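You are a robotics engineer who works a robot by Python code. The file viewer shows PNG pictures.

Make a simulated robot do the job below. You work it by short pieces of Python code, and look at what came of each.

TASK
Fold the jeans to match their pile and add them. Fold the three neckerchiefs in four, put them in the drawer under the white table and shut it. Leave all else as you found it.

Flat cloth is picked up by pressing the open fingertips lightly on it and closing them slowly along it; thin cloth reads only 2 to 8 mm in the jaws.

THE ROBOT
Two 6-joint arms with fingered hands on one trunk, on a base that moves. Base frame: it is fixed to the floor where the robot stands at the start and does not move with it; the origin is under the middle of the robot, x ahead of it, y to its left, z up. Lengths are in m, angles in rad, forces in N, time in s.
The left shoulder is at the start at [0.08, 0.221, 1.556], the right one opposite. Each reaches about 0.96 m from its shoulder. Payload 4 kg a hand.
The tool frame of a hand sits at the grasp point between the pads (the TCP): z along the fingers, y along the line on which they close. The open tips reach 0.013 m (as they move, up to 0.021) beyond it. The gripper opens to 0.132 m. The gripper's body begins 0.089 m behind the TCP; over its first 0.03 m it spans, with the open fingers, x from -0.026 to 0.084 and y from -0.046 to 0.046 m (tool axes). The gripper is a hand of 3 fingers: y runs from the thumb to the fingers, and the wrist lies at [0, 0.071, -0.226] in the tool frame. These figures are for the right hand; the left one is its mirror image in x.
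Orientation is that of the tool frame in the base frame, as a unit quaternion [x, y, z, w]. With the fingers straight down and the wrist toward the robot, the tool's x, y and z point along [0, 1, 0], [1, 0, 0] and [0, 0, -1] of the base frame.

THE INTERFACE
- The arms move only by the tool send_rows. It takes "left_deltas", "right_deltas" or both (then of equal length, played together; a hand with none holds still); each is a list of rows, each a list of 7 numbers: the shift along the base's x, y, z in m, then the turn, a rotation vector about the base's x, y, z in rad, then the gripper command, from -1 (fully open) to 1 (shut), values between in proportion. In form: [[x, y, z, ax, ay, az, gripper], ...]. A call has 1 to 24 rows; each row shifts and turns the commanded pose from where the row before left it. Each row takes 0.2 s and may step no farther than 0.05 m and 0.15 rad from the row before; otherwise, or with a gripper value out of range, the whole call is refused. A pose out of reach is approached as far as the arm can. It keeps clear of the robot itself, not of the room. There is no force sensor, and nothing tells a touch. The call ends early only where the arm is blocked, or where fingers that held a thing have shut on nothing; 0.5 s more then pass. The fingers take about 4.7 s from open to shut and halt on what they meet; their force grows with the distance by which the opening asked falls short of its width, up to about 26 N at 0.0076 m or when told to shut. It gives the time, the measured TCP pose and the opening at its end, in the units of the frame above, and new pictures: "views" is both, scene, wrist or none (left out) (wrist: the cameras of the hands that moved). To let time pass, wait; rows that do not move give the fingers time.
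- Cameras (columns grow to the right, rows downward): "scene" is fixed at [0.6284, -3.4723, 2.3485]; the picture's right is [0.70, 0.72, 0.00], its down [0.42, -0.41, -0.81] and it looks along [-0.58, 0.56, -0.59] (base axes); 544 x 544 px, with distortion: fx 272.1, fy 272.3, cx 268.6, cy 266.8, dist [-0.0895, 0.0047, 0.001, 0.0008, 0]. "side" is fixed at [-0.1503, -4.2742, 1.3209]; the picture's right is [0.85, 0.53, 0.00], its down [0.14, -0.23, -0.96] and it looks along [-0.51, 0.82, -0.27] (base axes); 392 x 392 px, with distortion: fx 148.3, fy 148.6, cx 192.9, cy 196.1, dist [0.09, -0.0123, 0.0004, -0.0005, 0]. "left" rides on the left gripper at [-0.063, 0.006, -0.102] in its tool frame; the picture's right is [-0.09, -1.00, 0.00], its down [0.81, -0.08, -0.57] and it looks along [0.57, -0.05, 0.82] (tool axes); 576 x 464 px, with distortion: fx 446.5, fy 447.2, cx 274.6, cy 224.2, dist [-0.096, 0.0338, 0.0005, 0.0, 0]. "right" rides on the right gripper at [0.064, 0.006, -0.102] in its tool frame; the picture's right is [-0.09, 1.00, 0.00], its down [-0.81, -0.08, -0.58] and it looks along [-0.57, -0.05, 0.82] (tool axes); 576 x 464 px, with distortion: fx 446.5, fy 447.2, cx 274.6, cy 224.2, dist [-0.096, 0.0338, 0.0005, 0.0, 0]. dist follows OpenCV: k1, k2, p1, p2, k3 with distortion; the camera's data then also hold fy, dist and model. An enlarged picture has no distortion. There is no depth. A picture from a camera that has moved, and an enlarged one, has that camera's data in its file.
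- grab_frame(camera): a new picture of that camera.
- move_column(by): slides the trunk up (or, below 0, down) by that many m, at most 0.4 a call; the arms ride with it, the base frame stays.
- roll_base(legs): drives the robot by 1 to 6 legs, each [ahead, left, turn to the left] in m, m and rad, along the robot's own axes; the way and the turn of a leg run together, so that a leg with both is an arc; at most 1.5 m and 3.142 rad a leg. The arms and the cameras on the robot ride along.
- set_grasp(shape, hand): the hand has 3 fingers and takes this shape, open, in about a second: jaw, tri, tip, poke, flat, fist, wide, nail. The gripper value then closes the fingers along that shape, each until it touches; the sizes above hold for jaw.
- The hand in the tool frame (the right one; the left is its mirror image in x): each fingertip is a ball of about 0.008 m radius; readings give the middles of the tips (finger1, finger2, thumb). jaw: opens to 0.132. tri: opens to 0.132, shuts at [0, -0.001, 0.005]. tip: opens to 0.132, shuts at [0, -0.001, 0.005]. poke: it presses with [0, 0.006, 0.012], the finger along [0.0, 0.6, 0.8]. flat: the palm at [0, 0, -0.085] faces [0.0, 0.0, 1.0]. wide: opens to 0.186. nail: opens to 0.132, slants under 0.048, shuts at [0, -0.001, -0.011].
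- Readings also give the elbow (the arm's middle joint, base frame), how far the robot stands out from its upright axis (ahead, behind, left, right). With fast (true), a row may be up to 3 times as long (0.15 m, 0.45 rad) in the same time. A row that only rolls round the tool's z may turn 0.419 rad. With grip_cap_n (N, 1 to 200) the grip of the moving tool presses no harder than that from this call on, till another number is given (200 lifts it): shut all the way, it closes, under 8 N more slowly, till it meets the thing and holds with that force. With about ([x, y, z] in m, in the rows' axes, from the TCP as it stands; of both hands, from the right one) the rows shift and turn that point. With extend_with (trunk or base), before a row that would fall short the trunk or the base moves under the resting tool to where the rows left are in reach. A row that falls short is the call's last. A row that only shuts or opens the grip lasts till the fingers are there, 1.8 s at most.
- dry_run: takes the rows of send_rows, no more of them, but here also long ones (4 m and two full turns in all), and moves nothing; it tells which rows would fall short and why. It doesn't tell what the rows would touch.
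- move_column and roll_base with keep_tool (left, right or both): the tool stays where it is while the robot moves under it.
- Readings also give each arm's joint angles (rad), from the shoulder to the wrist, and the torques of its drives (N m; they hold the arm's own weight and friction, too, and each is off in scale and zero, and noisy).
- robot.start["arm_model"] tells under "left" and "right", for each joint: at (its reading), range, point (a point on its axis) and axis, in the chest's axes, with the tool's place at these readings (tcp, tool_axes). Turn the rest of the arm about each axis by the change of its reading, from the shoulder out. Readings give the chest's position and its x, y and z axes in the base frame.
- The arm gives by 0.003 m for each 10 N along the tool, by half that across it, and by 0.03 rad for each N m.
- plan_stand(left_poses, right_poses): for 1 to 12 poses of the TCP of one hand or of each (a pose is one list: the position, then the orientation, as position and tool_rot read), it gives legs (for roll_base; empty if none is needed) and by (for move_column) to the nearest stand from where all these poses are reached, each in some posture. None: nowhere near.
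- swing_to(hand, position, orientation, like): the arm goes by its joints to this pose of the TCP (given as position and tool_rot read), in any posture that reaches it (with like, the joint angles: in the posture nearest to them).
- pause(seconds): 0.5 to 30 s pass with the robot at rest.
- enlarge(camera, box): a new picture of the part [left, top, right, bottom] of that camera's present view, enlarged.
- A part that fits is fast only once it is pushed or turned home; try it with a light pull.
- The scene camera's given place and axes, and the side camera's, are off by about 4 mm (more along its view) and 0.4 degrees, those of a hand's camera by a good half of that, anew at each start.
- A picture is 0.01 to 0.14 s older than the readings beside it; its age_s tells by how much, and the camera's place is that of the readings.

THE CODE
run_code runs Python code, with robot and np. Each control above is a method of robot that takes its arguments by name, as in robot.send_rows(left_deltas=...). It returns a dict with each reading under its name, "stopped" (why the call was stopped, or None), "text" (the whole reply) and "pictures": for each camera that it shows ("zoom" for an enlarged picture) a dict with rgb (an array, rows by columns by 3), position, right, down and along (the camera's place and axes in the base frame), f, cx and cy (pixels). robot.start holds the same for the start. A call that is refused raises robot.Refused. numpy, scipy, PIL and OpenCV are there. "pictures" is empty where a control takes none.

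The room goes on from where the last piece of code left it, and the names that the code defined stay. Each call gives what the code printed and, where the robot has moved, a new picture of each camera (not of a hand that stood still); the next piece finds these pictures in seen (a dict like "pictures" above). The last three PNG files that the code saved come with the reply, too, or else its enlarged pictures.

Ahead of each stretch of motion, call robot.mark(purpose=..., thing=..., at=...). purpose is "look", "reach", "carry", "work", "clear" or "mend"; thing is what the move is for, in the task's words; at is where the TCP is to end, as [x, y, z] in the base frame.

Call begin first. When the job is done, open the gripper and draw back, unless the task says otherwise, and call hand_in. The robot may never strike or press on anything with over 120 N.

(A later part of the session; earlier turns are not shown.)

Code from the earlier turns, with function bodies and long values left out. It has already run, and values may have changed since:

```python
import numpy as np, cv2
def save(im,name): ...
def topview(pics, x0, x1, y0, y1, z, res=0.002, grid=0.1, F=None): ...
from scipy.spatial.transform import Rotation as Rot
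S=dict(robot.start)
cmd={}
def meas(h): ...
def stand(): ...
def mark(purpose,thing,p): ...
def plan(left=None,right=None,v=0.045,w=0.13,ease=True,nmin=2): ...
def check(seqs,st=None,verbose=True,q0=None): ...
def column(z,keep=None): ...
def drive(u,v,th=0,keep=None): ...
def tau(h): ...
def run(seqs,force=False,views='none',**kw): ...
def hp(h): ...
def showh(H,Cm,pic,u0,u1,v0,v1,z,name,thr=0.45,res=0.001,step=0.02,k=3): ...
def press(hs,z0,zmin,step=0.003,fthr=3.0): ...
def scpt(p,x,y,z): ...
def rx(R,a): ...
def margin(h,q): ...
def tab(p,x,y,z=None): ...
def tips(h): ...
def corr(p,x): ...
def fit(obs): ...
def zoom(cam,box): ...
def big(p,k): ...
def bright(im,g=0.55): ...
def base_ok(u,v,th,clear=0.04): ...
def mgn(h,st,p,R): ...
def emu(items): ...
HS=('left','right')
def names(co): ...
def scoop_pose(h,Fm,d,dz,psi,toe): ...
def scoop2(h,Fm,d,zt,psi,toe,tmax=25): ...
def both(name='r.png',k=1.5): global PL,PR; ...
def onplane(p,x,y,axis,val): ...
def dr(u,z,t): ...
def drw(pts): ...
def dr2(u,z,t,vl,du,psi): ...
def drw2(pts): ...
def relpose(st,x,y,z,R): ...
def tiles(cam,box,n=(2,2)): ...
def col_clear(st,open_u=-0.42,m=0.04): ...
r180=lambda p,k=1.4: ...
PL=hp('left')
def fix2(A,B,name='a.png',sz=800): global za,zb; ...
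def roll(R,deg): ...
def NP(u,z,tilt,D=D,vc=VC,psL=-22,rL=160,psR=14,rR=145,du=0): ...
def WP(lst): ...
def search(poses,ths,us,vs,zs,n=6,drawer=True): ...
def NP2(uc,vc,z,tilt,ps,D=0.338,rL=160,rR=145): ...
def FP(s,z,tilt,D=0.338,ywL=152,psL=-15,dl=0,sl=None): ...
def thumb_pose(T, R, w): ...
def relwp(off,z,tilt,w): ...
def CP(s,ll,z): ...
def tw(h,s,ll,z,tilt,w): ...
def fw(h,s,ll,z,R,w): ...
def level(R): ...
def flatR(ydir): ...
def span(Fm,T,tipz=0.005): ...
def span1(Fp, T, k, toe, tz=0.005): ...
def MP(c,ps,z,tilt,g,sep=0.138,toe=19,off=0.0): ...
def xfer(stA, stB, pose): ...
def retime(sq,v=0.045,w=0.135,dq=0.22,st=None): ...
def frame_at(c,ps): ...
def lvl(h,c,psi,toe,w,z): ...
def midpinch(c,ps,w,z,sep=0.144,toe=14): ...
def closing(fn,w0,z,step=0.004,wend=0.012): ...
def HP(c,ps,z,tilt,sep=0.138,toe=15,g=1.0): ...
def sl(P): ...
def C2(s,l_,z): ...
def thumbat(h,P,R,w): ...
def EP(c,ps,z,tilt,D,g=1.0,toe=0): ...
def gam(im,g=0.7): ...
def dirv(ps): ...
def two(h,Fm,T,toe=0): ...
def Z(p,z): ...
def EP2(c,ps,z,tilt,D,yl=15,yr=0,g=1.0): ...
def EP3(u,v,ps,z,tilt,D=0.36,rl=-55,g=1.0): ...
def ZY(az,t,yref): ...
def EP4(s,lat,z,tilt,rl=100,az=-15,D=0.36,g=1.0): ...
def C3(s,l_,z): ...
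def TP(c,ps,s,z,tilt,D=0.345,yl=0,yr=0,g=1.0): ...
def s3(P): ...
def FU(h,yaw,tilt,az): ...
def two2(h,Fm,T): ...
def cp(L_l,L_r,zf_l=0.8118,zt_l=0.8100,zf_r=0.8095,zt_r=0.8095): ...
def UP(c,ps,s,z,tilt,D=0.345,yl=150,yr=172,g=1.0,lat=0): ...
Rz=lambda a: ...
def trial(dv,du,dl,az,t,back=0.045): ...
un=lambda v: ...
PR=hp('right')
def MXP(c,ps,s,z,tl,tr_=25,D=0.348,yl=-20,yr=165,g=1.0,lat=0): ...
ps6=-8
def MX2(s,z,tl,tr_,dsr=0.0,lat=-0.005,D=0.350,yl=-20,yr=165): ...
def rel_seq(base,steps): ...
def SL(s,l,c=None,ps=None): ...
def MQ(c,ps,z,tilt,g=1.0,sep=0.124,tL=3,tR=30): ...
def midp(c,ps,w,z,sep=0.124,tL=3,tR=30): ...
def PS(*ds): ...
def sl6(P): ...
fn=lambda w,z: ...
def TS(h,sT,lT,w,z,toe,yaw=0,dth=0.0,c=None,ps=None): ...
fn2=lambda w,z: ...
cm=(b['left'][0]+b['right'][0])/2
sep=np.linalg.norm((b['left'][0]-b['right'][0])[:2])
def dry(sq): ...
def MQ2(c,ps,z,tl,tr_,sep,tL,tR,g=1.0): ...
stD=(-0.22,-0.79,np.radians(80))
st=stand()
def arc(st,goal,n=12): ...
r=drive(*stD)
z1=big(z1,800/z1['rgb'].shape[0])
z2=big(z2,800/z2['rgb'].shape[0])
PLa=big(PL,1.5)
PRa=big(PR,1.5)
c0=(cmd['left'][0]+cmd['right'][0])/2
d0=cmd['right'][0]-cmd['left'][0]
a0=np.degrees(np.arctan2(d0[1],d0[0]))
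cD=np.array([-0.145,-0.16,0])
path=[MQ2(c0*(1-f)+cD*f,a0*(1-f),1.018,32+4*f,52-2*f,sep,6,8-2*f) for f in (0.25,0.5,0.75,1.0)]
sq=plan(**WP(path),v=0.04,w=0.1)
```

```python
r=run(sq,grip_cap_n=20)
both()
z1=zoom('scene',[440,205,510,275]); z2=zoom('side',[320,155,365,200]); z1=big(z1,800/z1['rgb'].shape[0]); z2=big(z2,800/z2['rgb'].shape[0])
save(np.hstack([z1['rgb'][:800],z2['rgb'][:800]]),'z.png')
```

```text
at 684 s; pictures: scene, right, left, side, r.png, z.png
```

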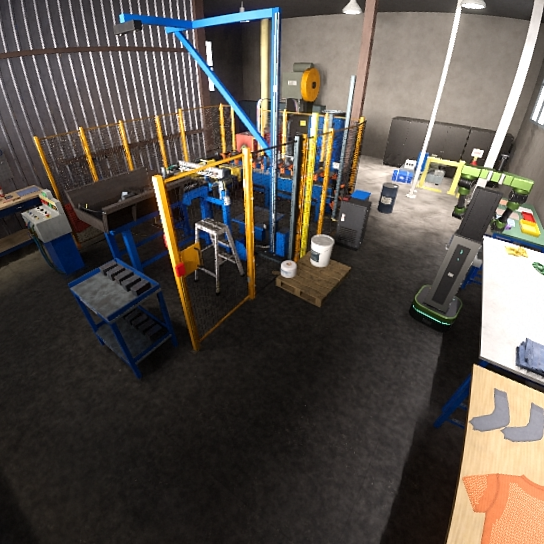

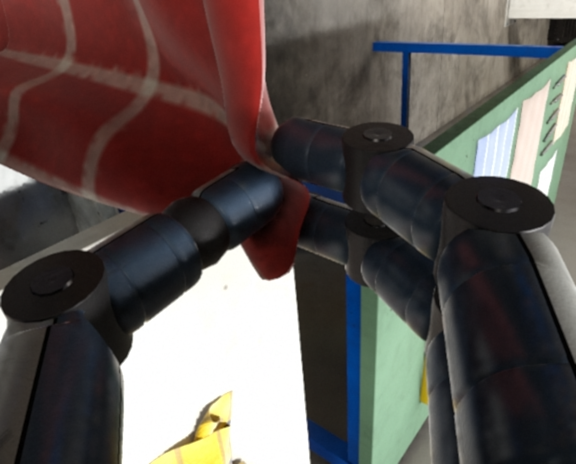

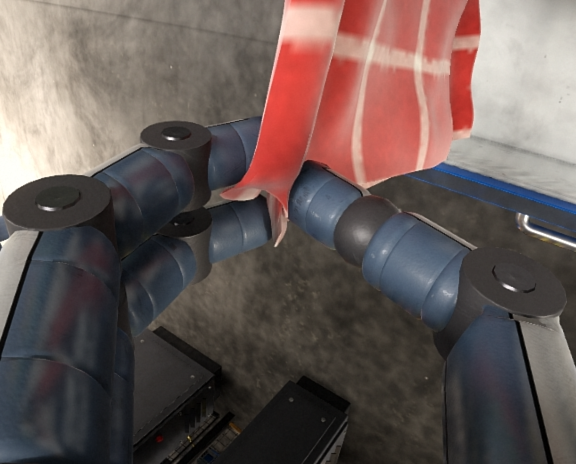

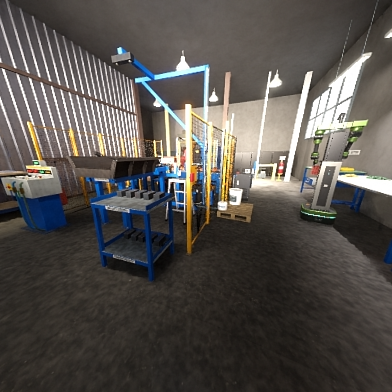

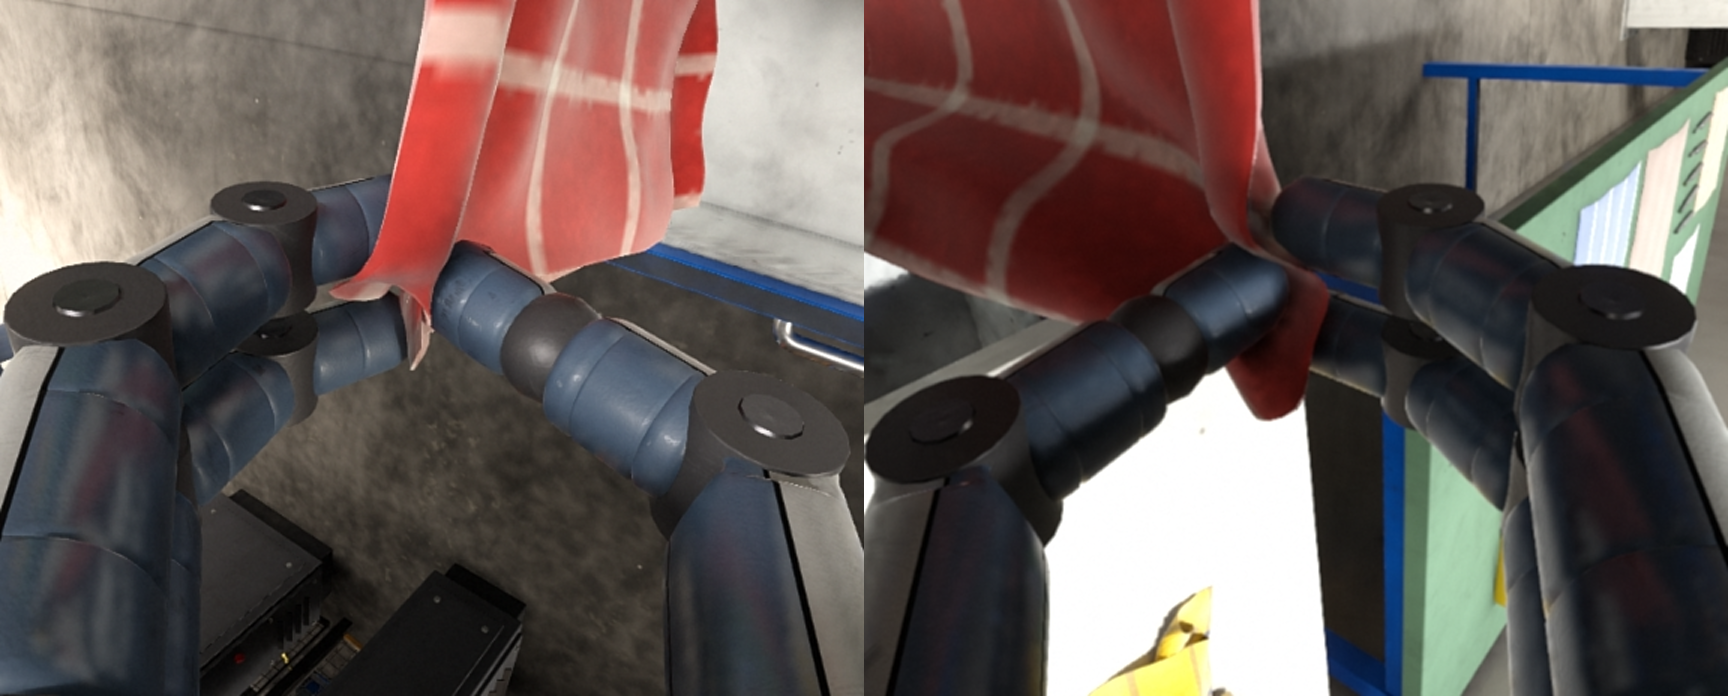

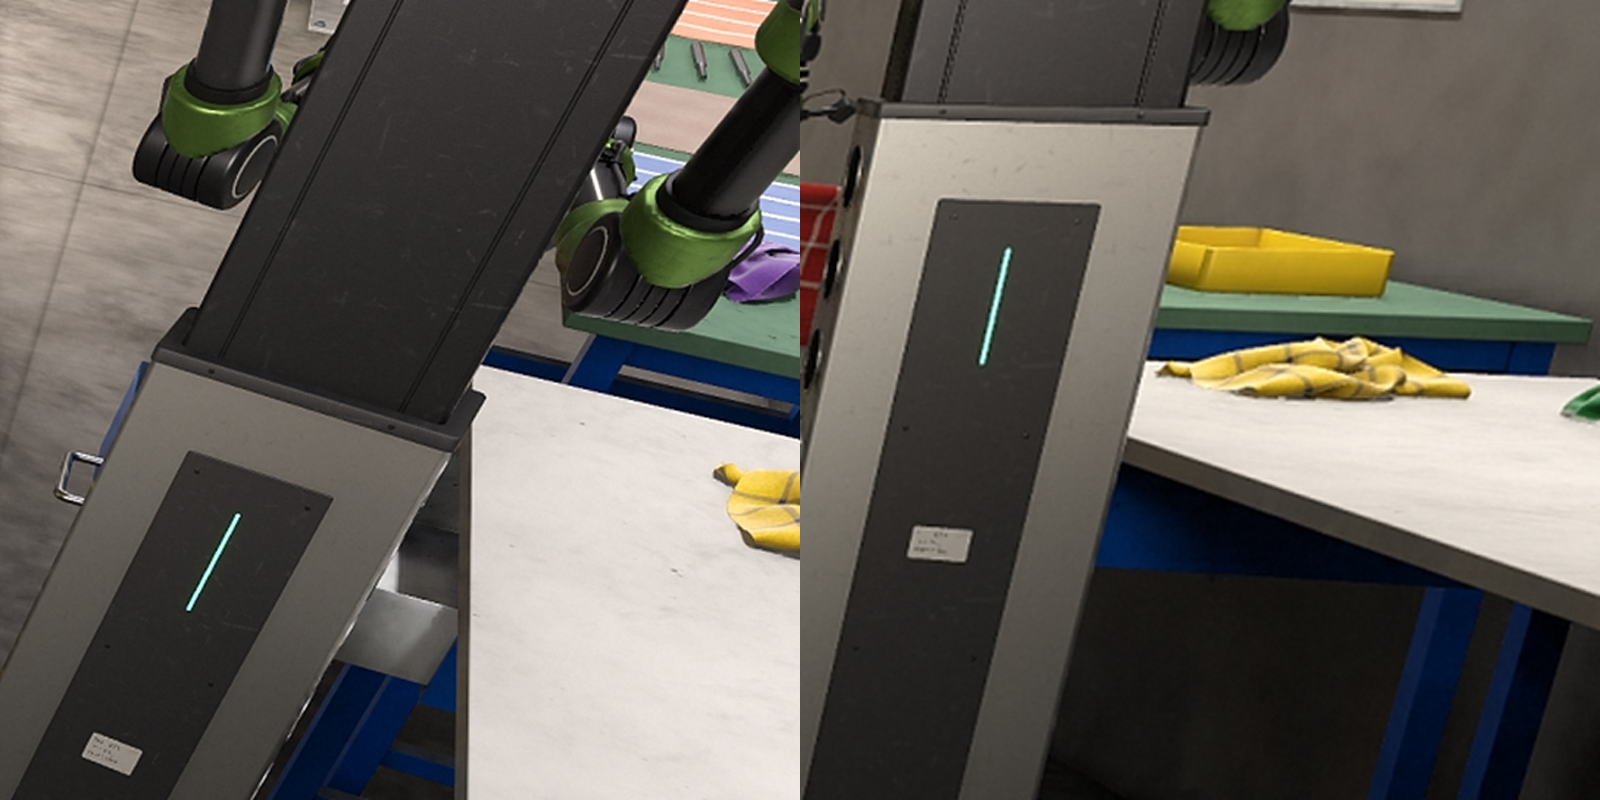

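```python
PLb=big(PL,1.5); PRb=big(PR,1.5)
save(np.hstack([cv2.resize(PLa['rgb'][0:260,0:300],None,fx=3,fy=3,interpolation=cv2.INTER_CUBIC),cv2.resize(PLb['rgb'][130:390,564:864],None,fx=3,fy=3,interpolation=cv2.INTER_CUBIC)]),'z.png')
for z in (0.72,0.73,0.74,0.75,0.76,0.77): print('rim',z,tab(PLa,20,33,z)[0].round(3),tab(PLa,190,222,z)[0].round(3),'|',tab(PLb,665,243,z)[0].round(3),tab(PLb,863,297,z)[0].round(3))
for z in (0.63,0.64,0.65,0.66,0.67,0.68): print('floor',z,tab(PLa,110,33,z)[0].round(3),tab(PLa,235,183,z)[0].round(3),'|',tab(PLb,703,205,z)[0].round(3),tab(PLb,863,243,z)[0].round(3))
```

```text
rim 0.72 -0.313 -0.313 | -0.293 -0.289
rim 0.73 -0.303 -0.303 | -0.29 -0.286
rim 0.74 -0.292 -0.292 | -0.286 -0.283
rim 0.75 -0.281 -0.282 | -0.283 -0.28
rim 0.76 -0.271 -0.271 | -0.28 -0.277
rim 0.77 -0.26 -0.261 | -0.277 -0.274
floor 0.63 -0.305 -0.321 | -0.288 -0.284
floor 0.64 -0.297 -0.312 | -0.286 -0.282
floor 0.65 -0.288 -0.304 | -0.283 -0.279
floor 0.66 -0.28 -0.295 | -0.281 -0.277
floor 0.67 -0.271 -0.286 | -0.278 -0.274
floor 0.68 -0.263 -0.277 | -0.276 -0.272
at 684 s; pictures: z.png
```

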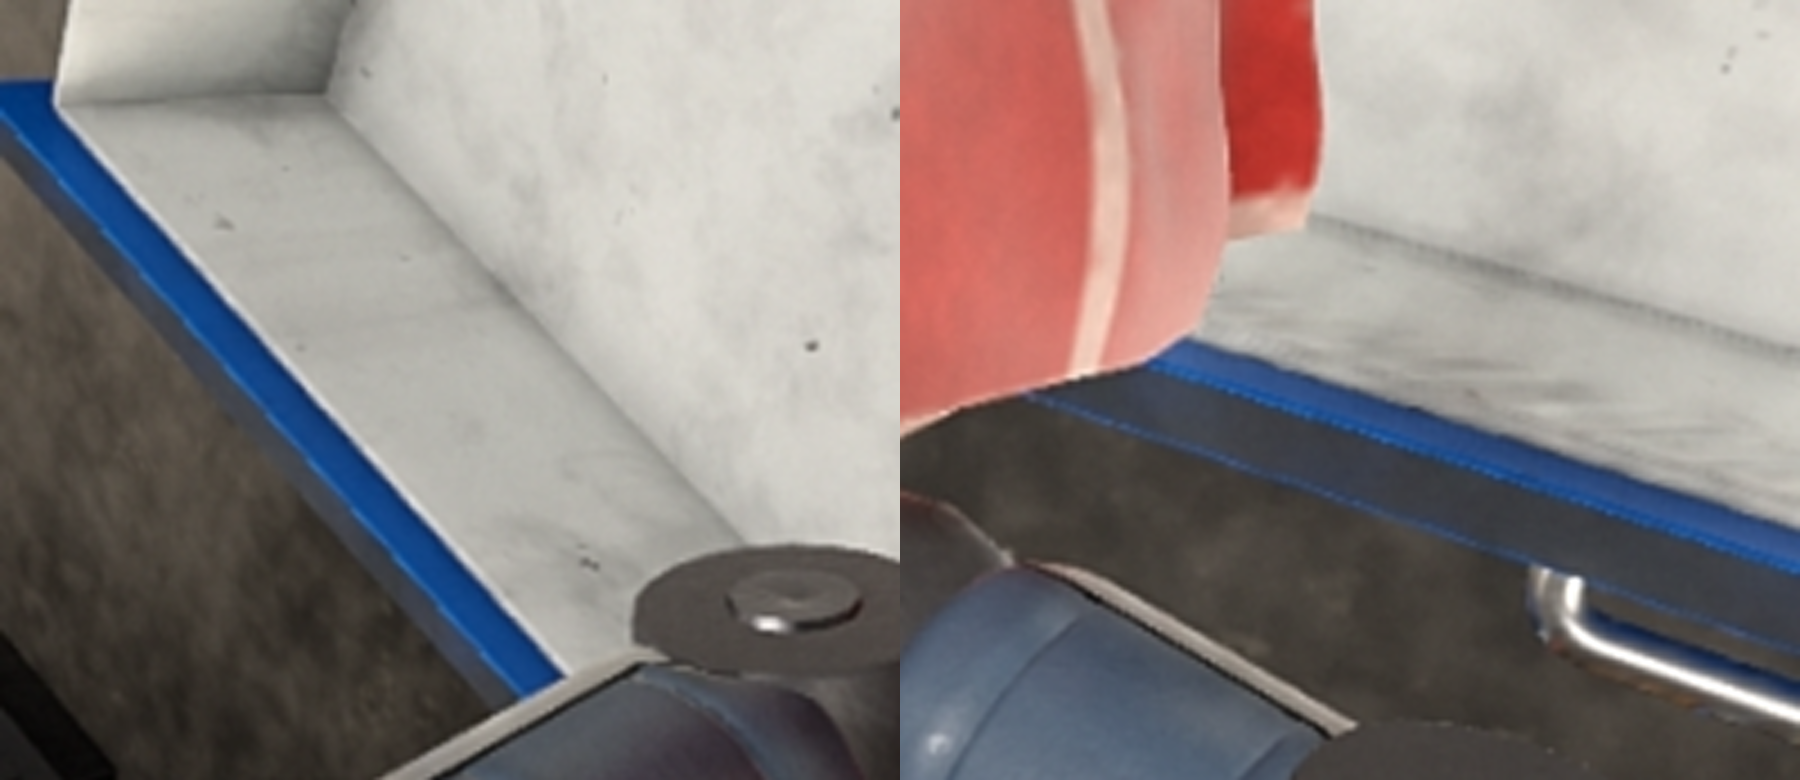

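```python
r=column(1.45); print(stand(),[meas(h)[0].round(3) for h in HS])
cu=-0.131
def DR(v,z,tl,tr_,tL=3,tR=3,u=None): return MQ2((cu if u is None else u,v),0,z,tl,tr_,sep,tL,tR)
path=[DR(-0.138,0.866,27,48,5,5,-0.135),DR(-0.150,0.838,24,46),DR(-0.185,0.812,21,43),DR(-0.235,0.768,16,38),DR(-0.285,0.722,11,33),DR(-0.325,0.684,7,29)]
sq=plan(**WP(path),v=[0.018,0.02,0.03,0.03,0.028,0.02],w=0.1); check(sq); print(dry(sq))
both()
```

```text
(np.float64(-0.21750289963564373), np.float64(-0.7885378549252327), np.float64(1.390763537245054), 1.4501) [array([-0.221, -0.161,  0.89 ]), array([-0.07 , -0.161,  0.89 ])]
check left rows 14 margin 0.21 at row 1 joint 4 wrist 1.61 elbow z 1.10 dq 0.15 q_end [-0.3   0.3   0.8   0.29 -1.61  0.39]
check right rows 14 margin 0.54 at row 0 joint 4 wrist 1.36 elbow z 1.08 dq 0.09 q_end [-0.33  0.11  1.06  0.07 -1.36  0.1 ]
[]
at 687 s; pictures: scene, right, left, side, r.png
```

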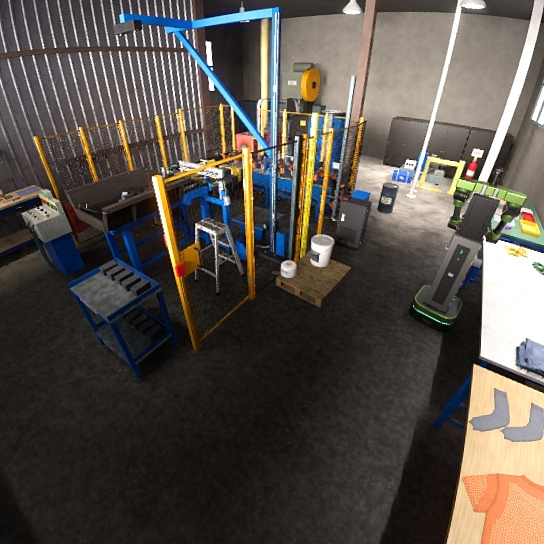

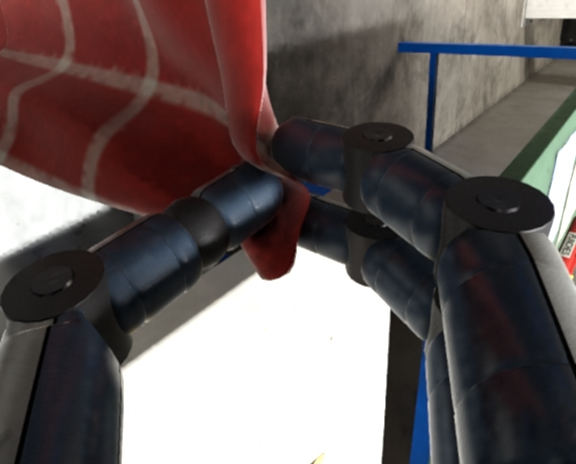

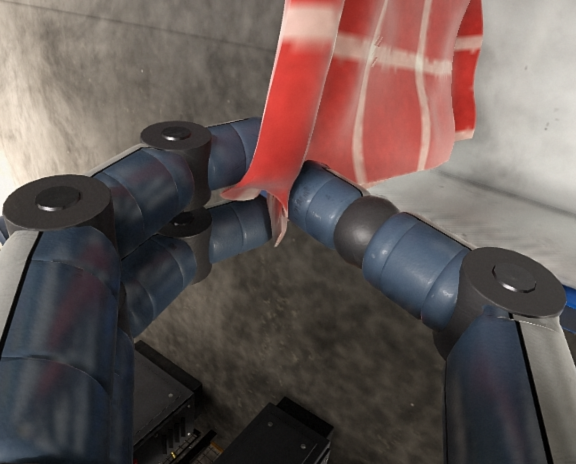

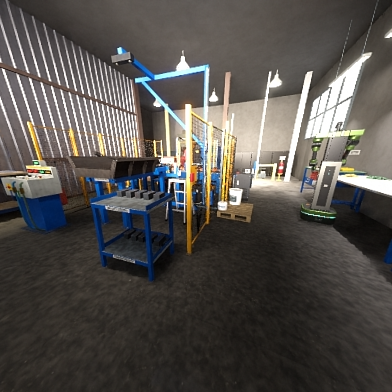

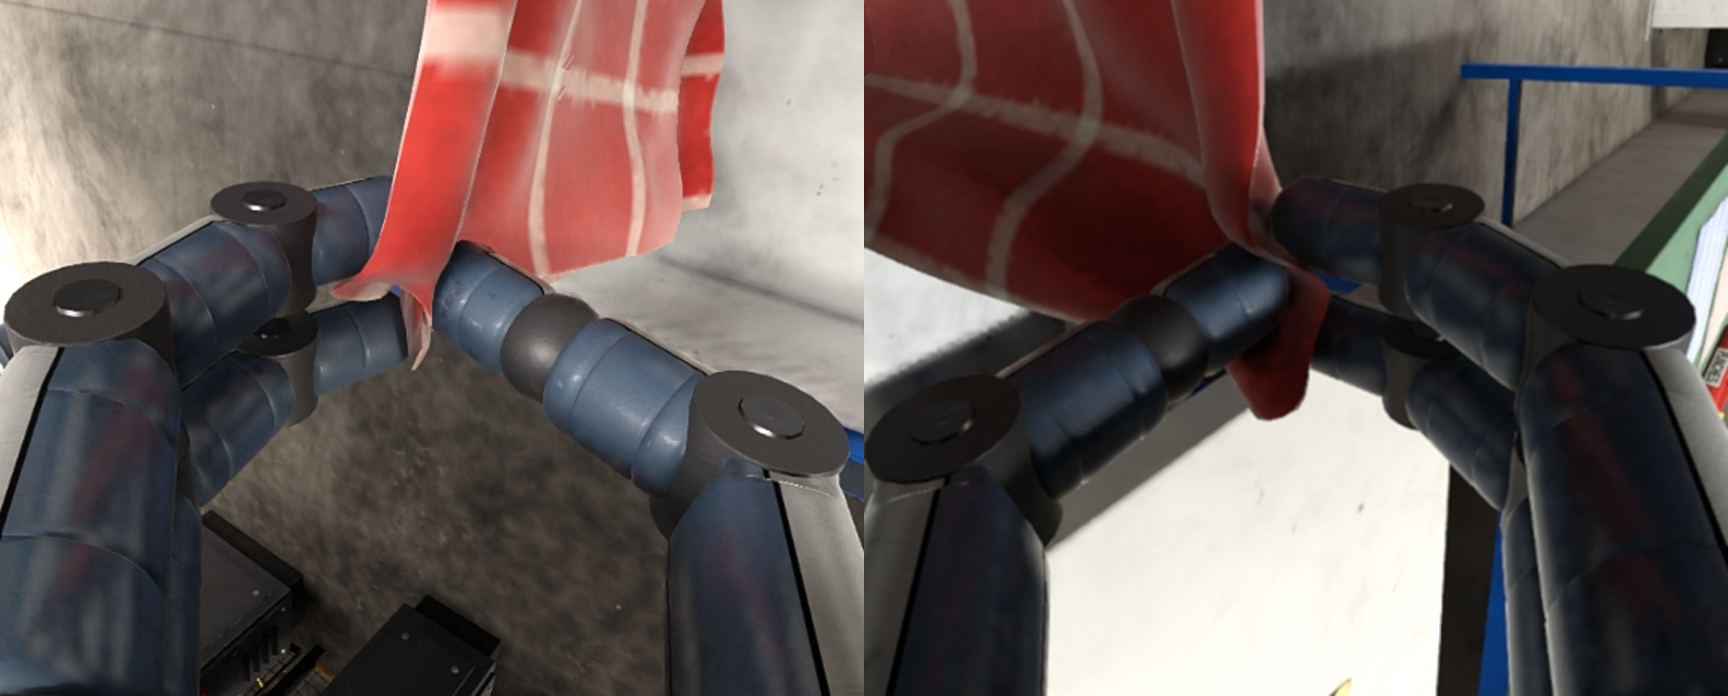

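```python
print(tab(big(PL,1.5),710,205,0.71).round(3))
path=[DR(-0.136,0.866,27,48,5,5,-0.135),DR(-0.146,0.838,24,46),DR(-0.182,0.813,21,43),DR(-0.232,0.770,16,38),DR(-0.290,0.718,11,33)]
sq=plan(**WP(path),v=[0.018,0.02,0.028,0.028,0.025],w=0.1); check(sq); print(dry(sq))
mark('carry','red neckerchief',[-0.207,-0.325,0.684])
r=run(sq,grip_cap_n=20)
both()
for h in HS: print(h,(meas(h)[0]-cmd[h][0]).round(4),S[h+'_grip_width'])
```

```text
[-0.235 -0.175  0.71 ]
check left rows 12 margin 0.21 at row 1 joint 4 wrist 1.67 elbow z 1.10 dq 0.15 q_end [-0.28  0.29  0.94  0.26 -1.67  0.41]
check right rows 12 margin 0.54 at row 0 joint 4 wrist 1.39 elbow z 1.08 dq 0.09 q_end [-0.33  0.12  1.15  0.06 -1.39  0.1 ]
[]
left [-0.0002 -0.0004 -0.0007] 0.0104
right [ 0.0005 -0.     -0.0005] 0.0047
at 690 s; pictures: scene, right, left, side, r.png
```

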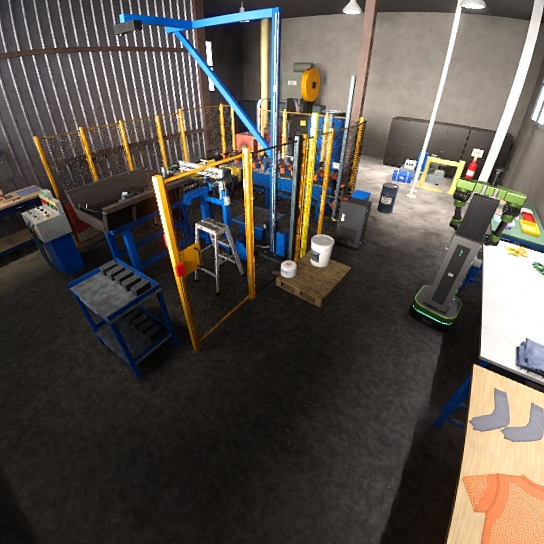

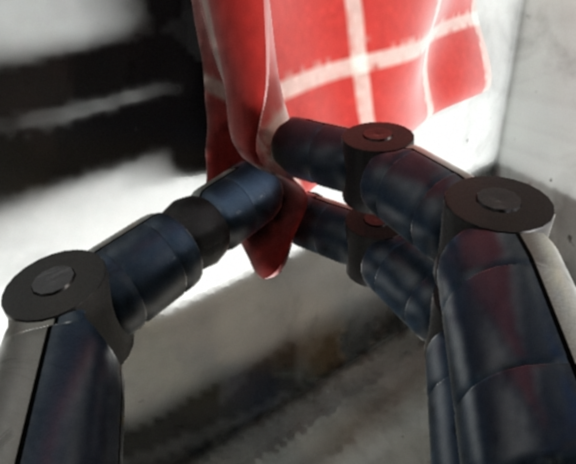

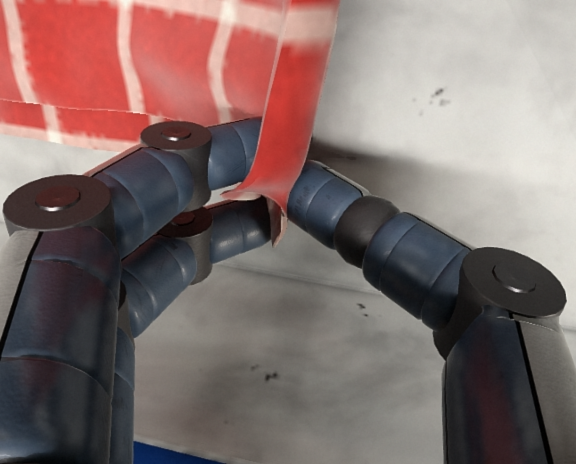

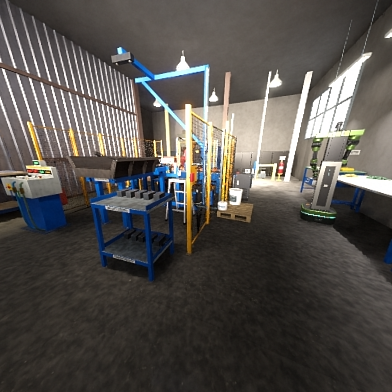

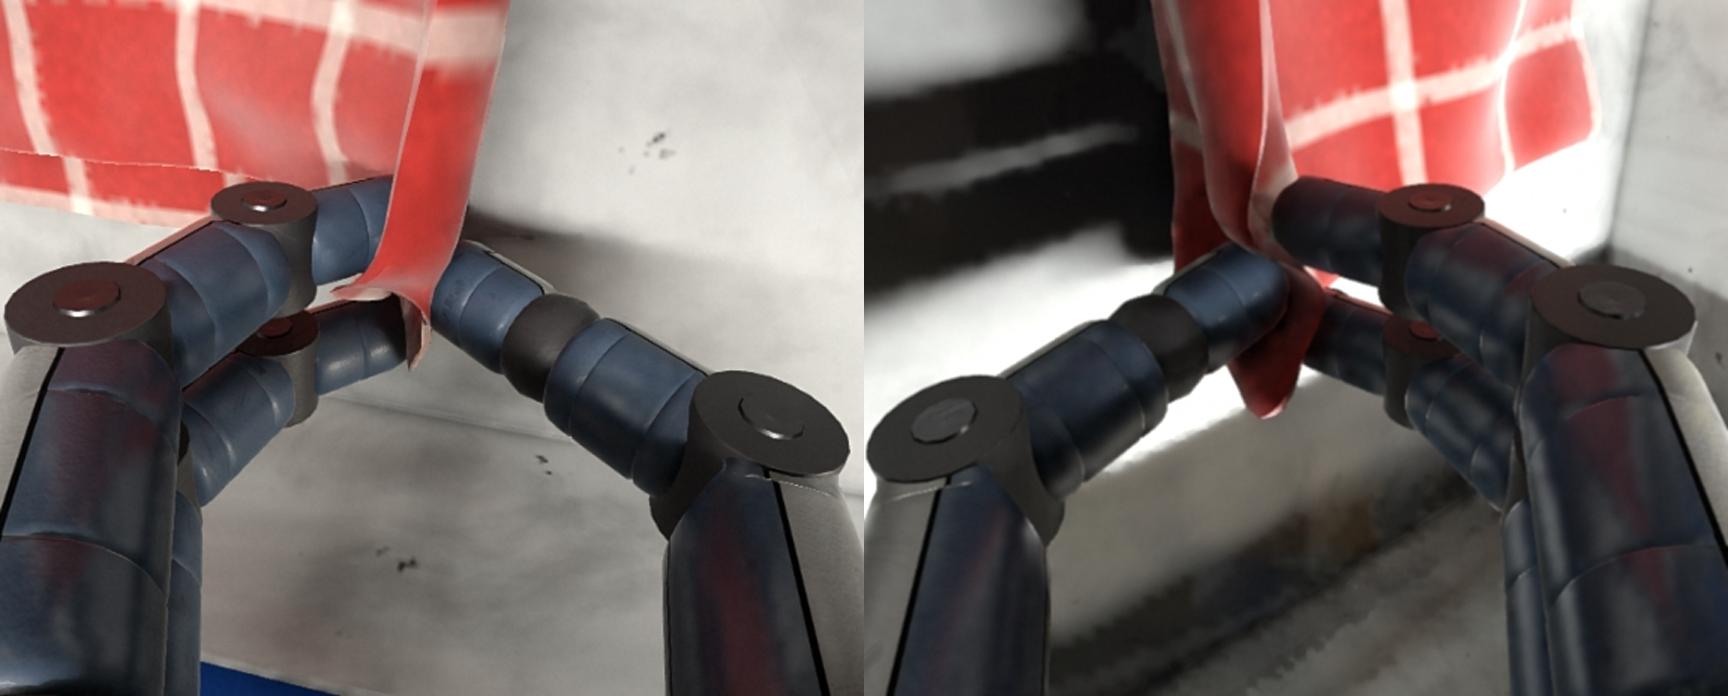

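```python
e=DR(-0.338,0.680,5,26)
sq=plan(**WP([e]),v=0.02,w=0.1); check(sq); print(dry(sq))
r=run(sq,grip_cap_n=20)
for h in HS: print(h,(meas(h)[0]-cmd[h][0]).round(4),S[h+'_grip_width'],[t[2].round(3) for t in tips(h)])
both('r0.png')
psR=90
sq=rel_seq(e,[(0.018,0.006,{'left':0.0,'right':0.002}),(0.026,0.014,{'left':0.0,'right':0.004}),(0.034,0.022,{'left':0.001,'right':0.007}),(0.04,0.030,{'left':0.004,'right':0.011}),(0.04,0.034,0.02),(0.04,0.034,0.04),(0.04,0.028,0.07),(0.04,0.018,0.10),(0.04,0.008,0.125)])
check(sq); print(dry(sq))
mark('clear','red neckerchief',sq['left'][-1][0])
r=run(sq)
both()
```

```text
check left rows 5 margin 0.34 at row 0 joint 4 wrist 1.62 elbow z 1.10 dq 0.04 q_end [-0.31  0.3   0.79  0.31 -1.62  0.4 ]
check right rows 5 margin 0.60 at row 4 joint 4 wrist 1.39 elbow z 1.08 dq 0.02 q_end [-0.33  0.11  1.06  0.08 -1.41  0.1 ]
[]
left [-0.0004 -0.0005 -0.0002] 0.0104 [np.float64(0.679), np.float64(0.677), np.float64(0.679)]
right [ 0.0004  0.0001 -0.0001] 0.0048 [np.float64(0.68), np.float64(0.68), np.float64(0.675)]
check left rows 9 margin -0.04 at row 8 joint 4 wrist 1.63 elbow z 1.08 dq 0.11 q_end [-0.31  0.12  1.42  0.36 -2.05  0.56]
check right rows 9 margin 0.20 at row 8 joint 4 wrist 1.42 elbow z 1.07 dq 0.10 q_end [-0.34 -0.02  1.6   0.08 -1.81  0.14]
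['left hand would fall short: row 9 (row 9: joint 5 at its end (1 is at the shoulder); short by 0.017 m and 0.0 rad; the last pose i']
check left rows 9 margin -0.04 at row 8 joint 4 wrist 1.63 elbow z 1.08 dq 0.11 q_end [-0.31  0.12  1.42  0.36 -2.05  0.56]
check right rows 9 margin 0.20 at row 8 joint 4 wrist 1.42 elbow z 1.07 dq 0.10 q_end [-0.34 -0.02  1.6   0.08 -1.81  0.14]
Traceback (most recent call last):
  File "code298", line 10, in <module>
    r=run(sq)
  File "code30", line 10, in run
    check(seqs); raise RuntimeError('path outside limits')
                 ^^^^^^^^^^^^^^^^^^^^^^^^^^^^^^^^^^^^^^^^^
RuntimeError: path outside limits
at 692 s; pictures: scene, right, left, side, r0.png
```

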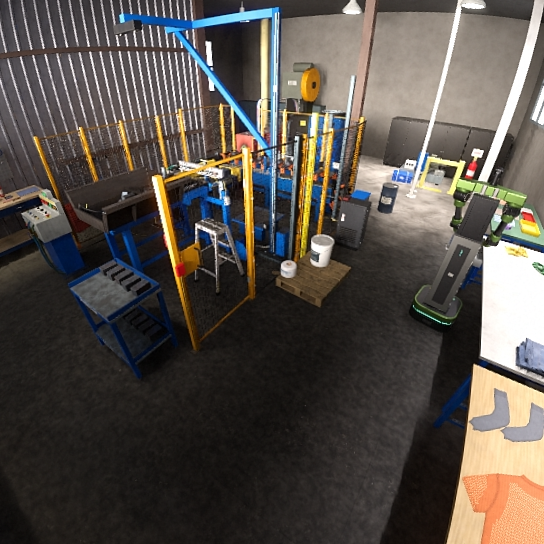

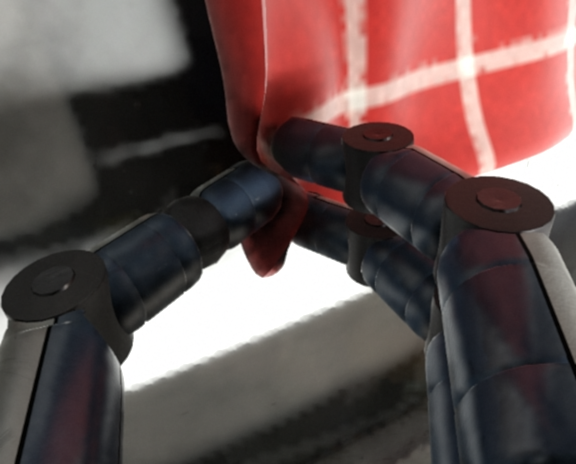

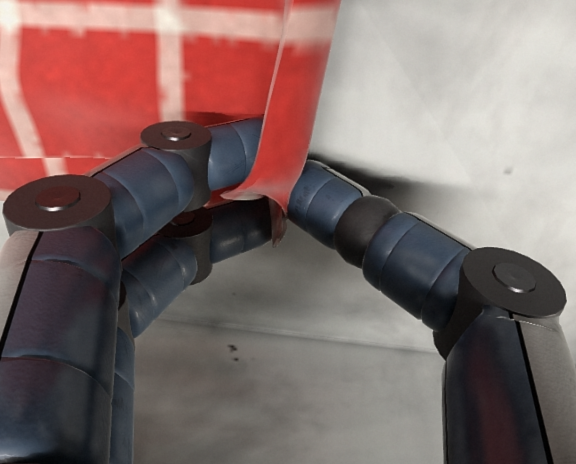

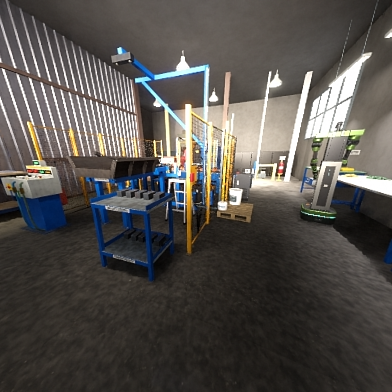

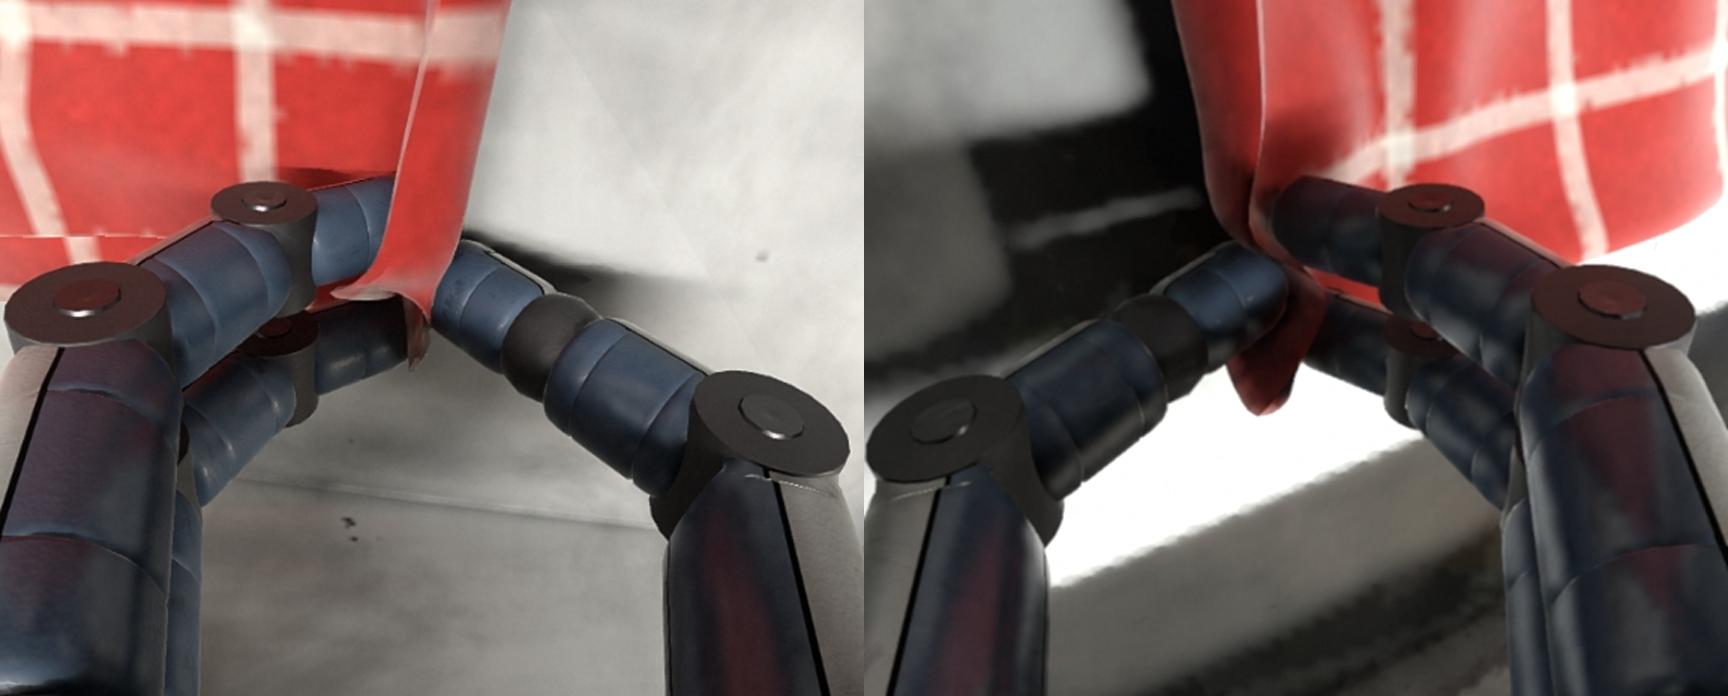

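```python
sq=rel_seq(e,[(0.018,0.006,{'left':0.0,'right':0.002}),(0.026,0.014,{'left':0.0,'right':0.004}),(0.034,0.022,{'left':0.001,'right':0.007}),(0.04,0.030,{'left':0.004,'right':0.011}),(0.04,0.034,0.02),(0.04,0.034,0.04),(0.04,0.028,0.06),(0.04,0.02,0.075)])
check(sq); print(dry(sq))
mark('clear','red neckerchief',sq['left'][-1][0]+[0,0,0.128])
r=run(sq)
both('r0.png'); PL0,PR0=PL,PR
r=column(1.578)
both()
F0=frame_at((0,0),0)
save(np.hstack([topview([PL0,PR0],-0.30,0.04,-0.50,-0.06,0.662,res=0.0005,grid=0.05,F=F0),topview([PL,PR],-0.30,0.04,-0.50,-0.06,0.662,res=0.0005,grid=0.05,F=F0)]),'t.png')
```

```text
check left rows 8 margin 0.10 at row 7 joint 4 wrist 1.63 elbow z 1.08 dq 0.11 q_end [-0.33  0.12  1.27  0.34 -1.91  0.52]
check right rows 8 margin 0.34 at row 7 joint 4 wrist 1.42 elbow z 1.07 dq 0.09 q_end [-0.34 -0.03  1.46  0.08 -1.66  0.13]
[]
at 697 s; pictures: scene, right, left, side, r0.png, r.png, t.png
```

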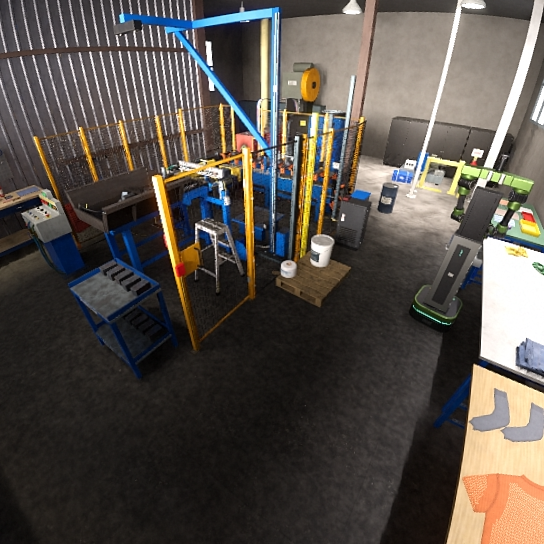

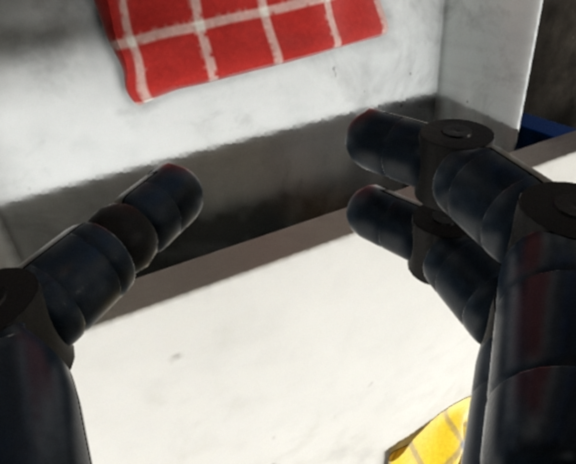

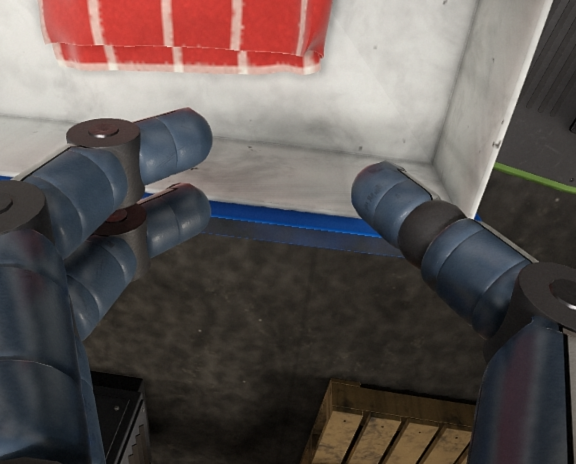

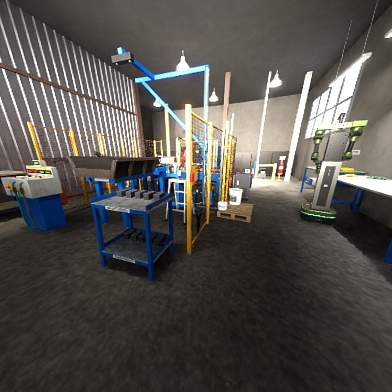

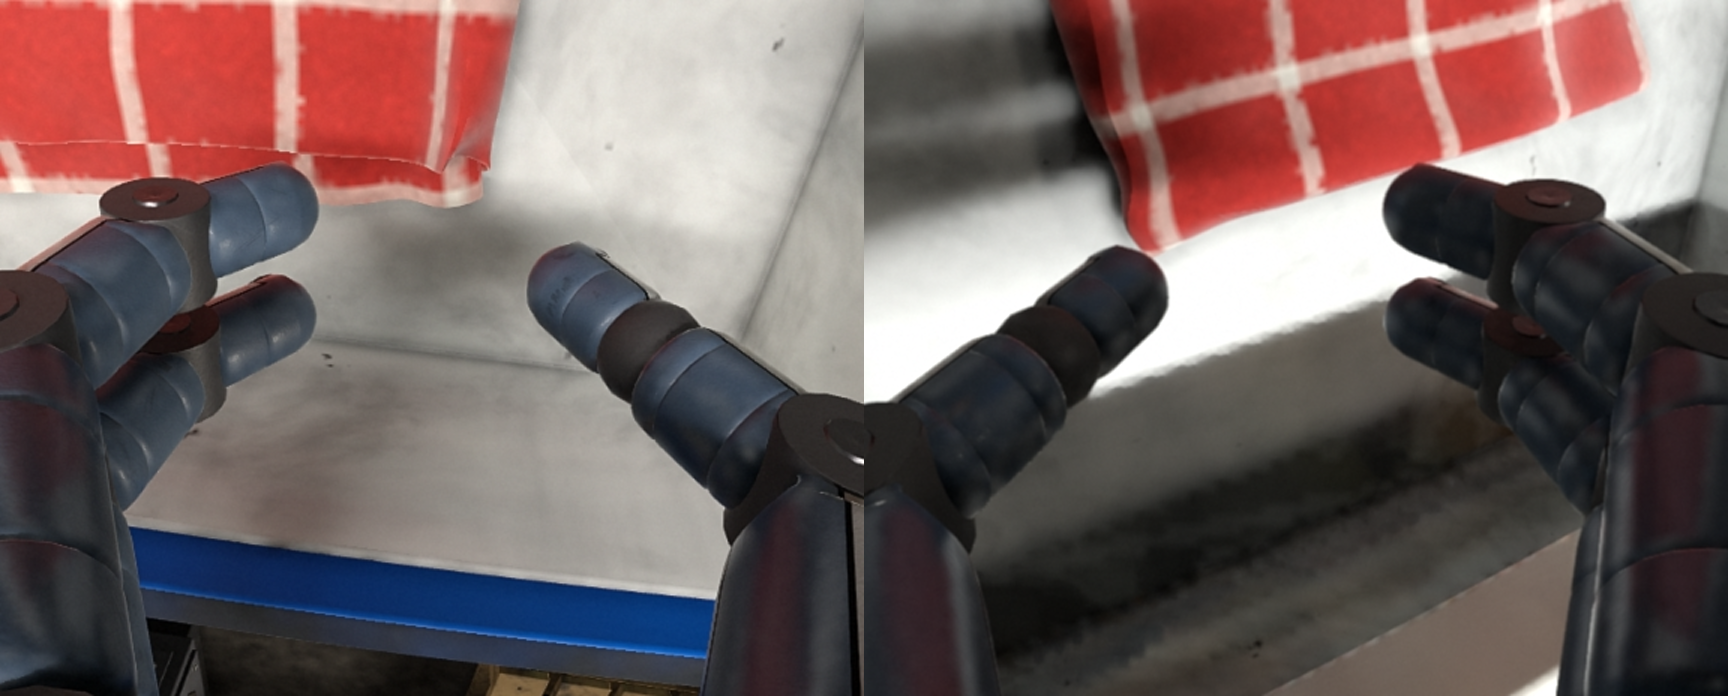

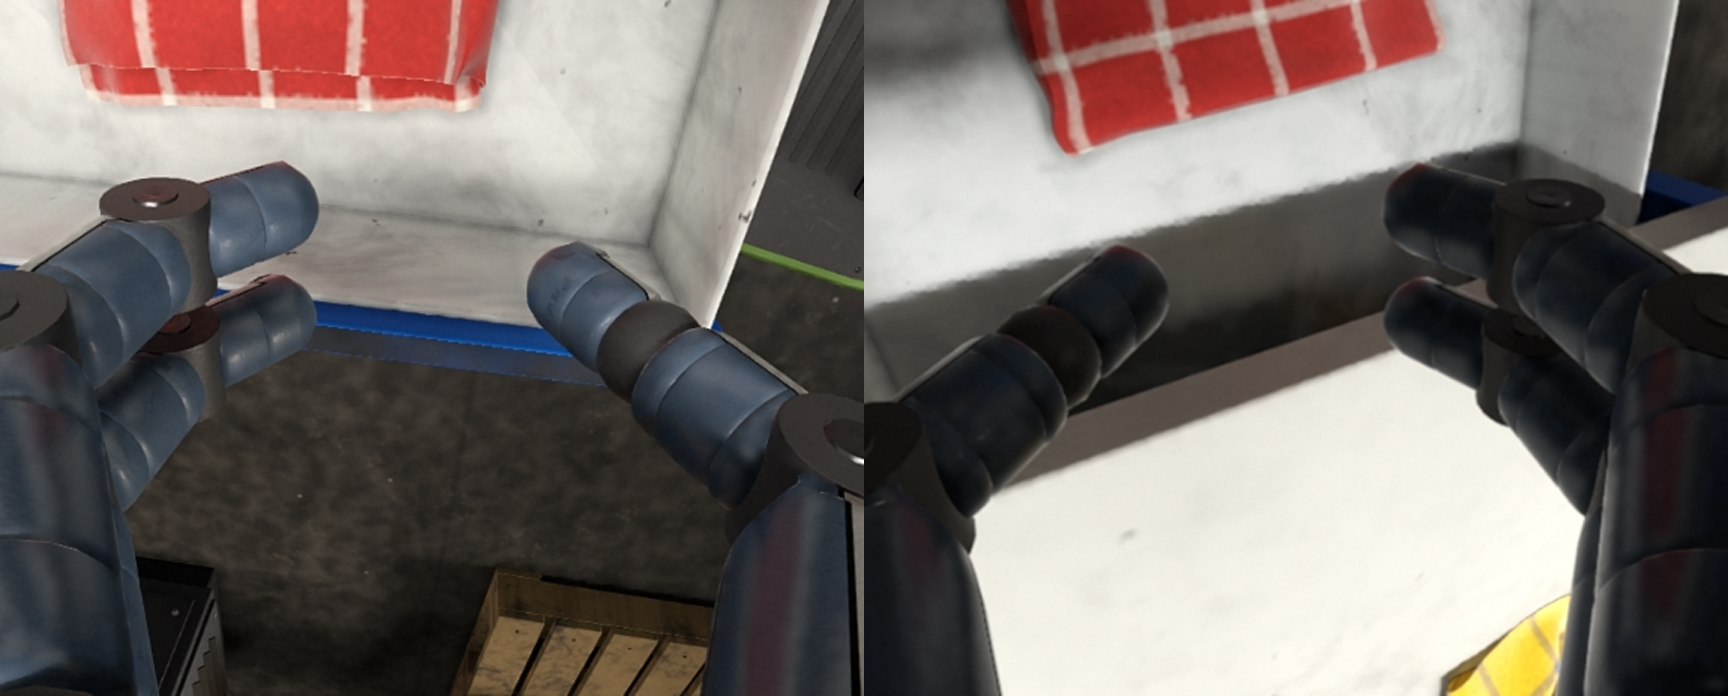

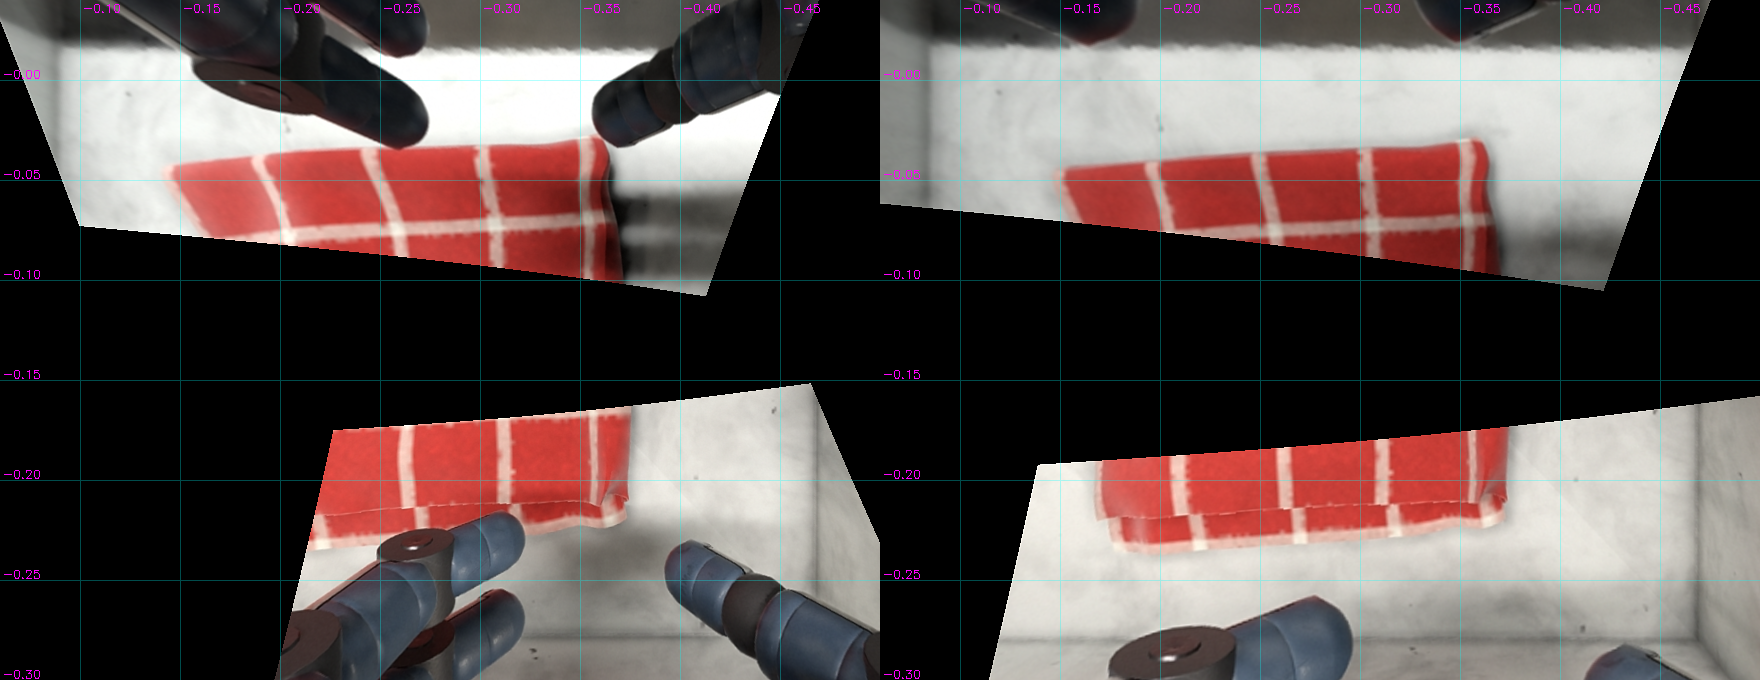

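```python
ya=zoom('scene',[500,240,532,262]); yb=zoom('side',[356,169,380,181])
ya=big(ya,1000/ya['rgb'].shape[1]); yb=big(yb,1000/yb['rgb'].shape[1])
save(np.vstack([ya['rgb'][:,:1000],yb['rgb'][:,:1000]]),'a.png')
save(np.hstack([cv2.resize(PRa['rgb'][420:696,280:520],None,fx=3,fy=3,interpolation=cv2.INTER_CUBIC),cv2.resize(PRb['rgb'][558:696,250:400],None,fx=6,fy=6,interpolation=cv2.INTER_CUBIC)]),'b.png')
save(np.hstack([topview([ya],0.20,0.56,-0.30,0.06,0.812,res=0.0005,grid=0.05,F=F0),topview([PRa],0.20,0.56,-0.30,0.06,0.812,res=0.0005,grid=0.05,F=F0)]),'t.png')
```

```text
at 697 s; pictures: a.png, b.png, t.png
```

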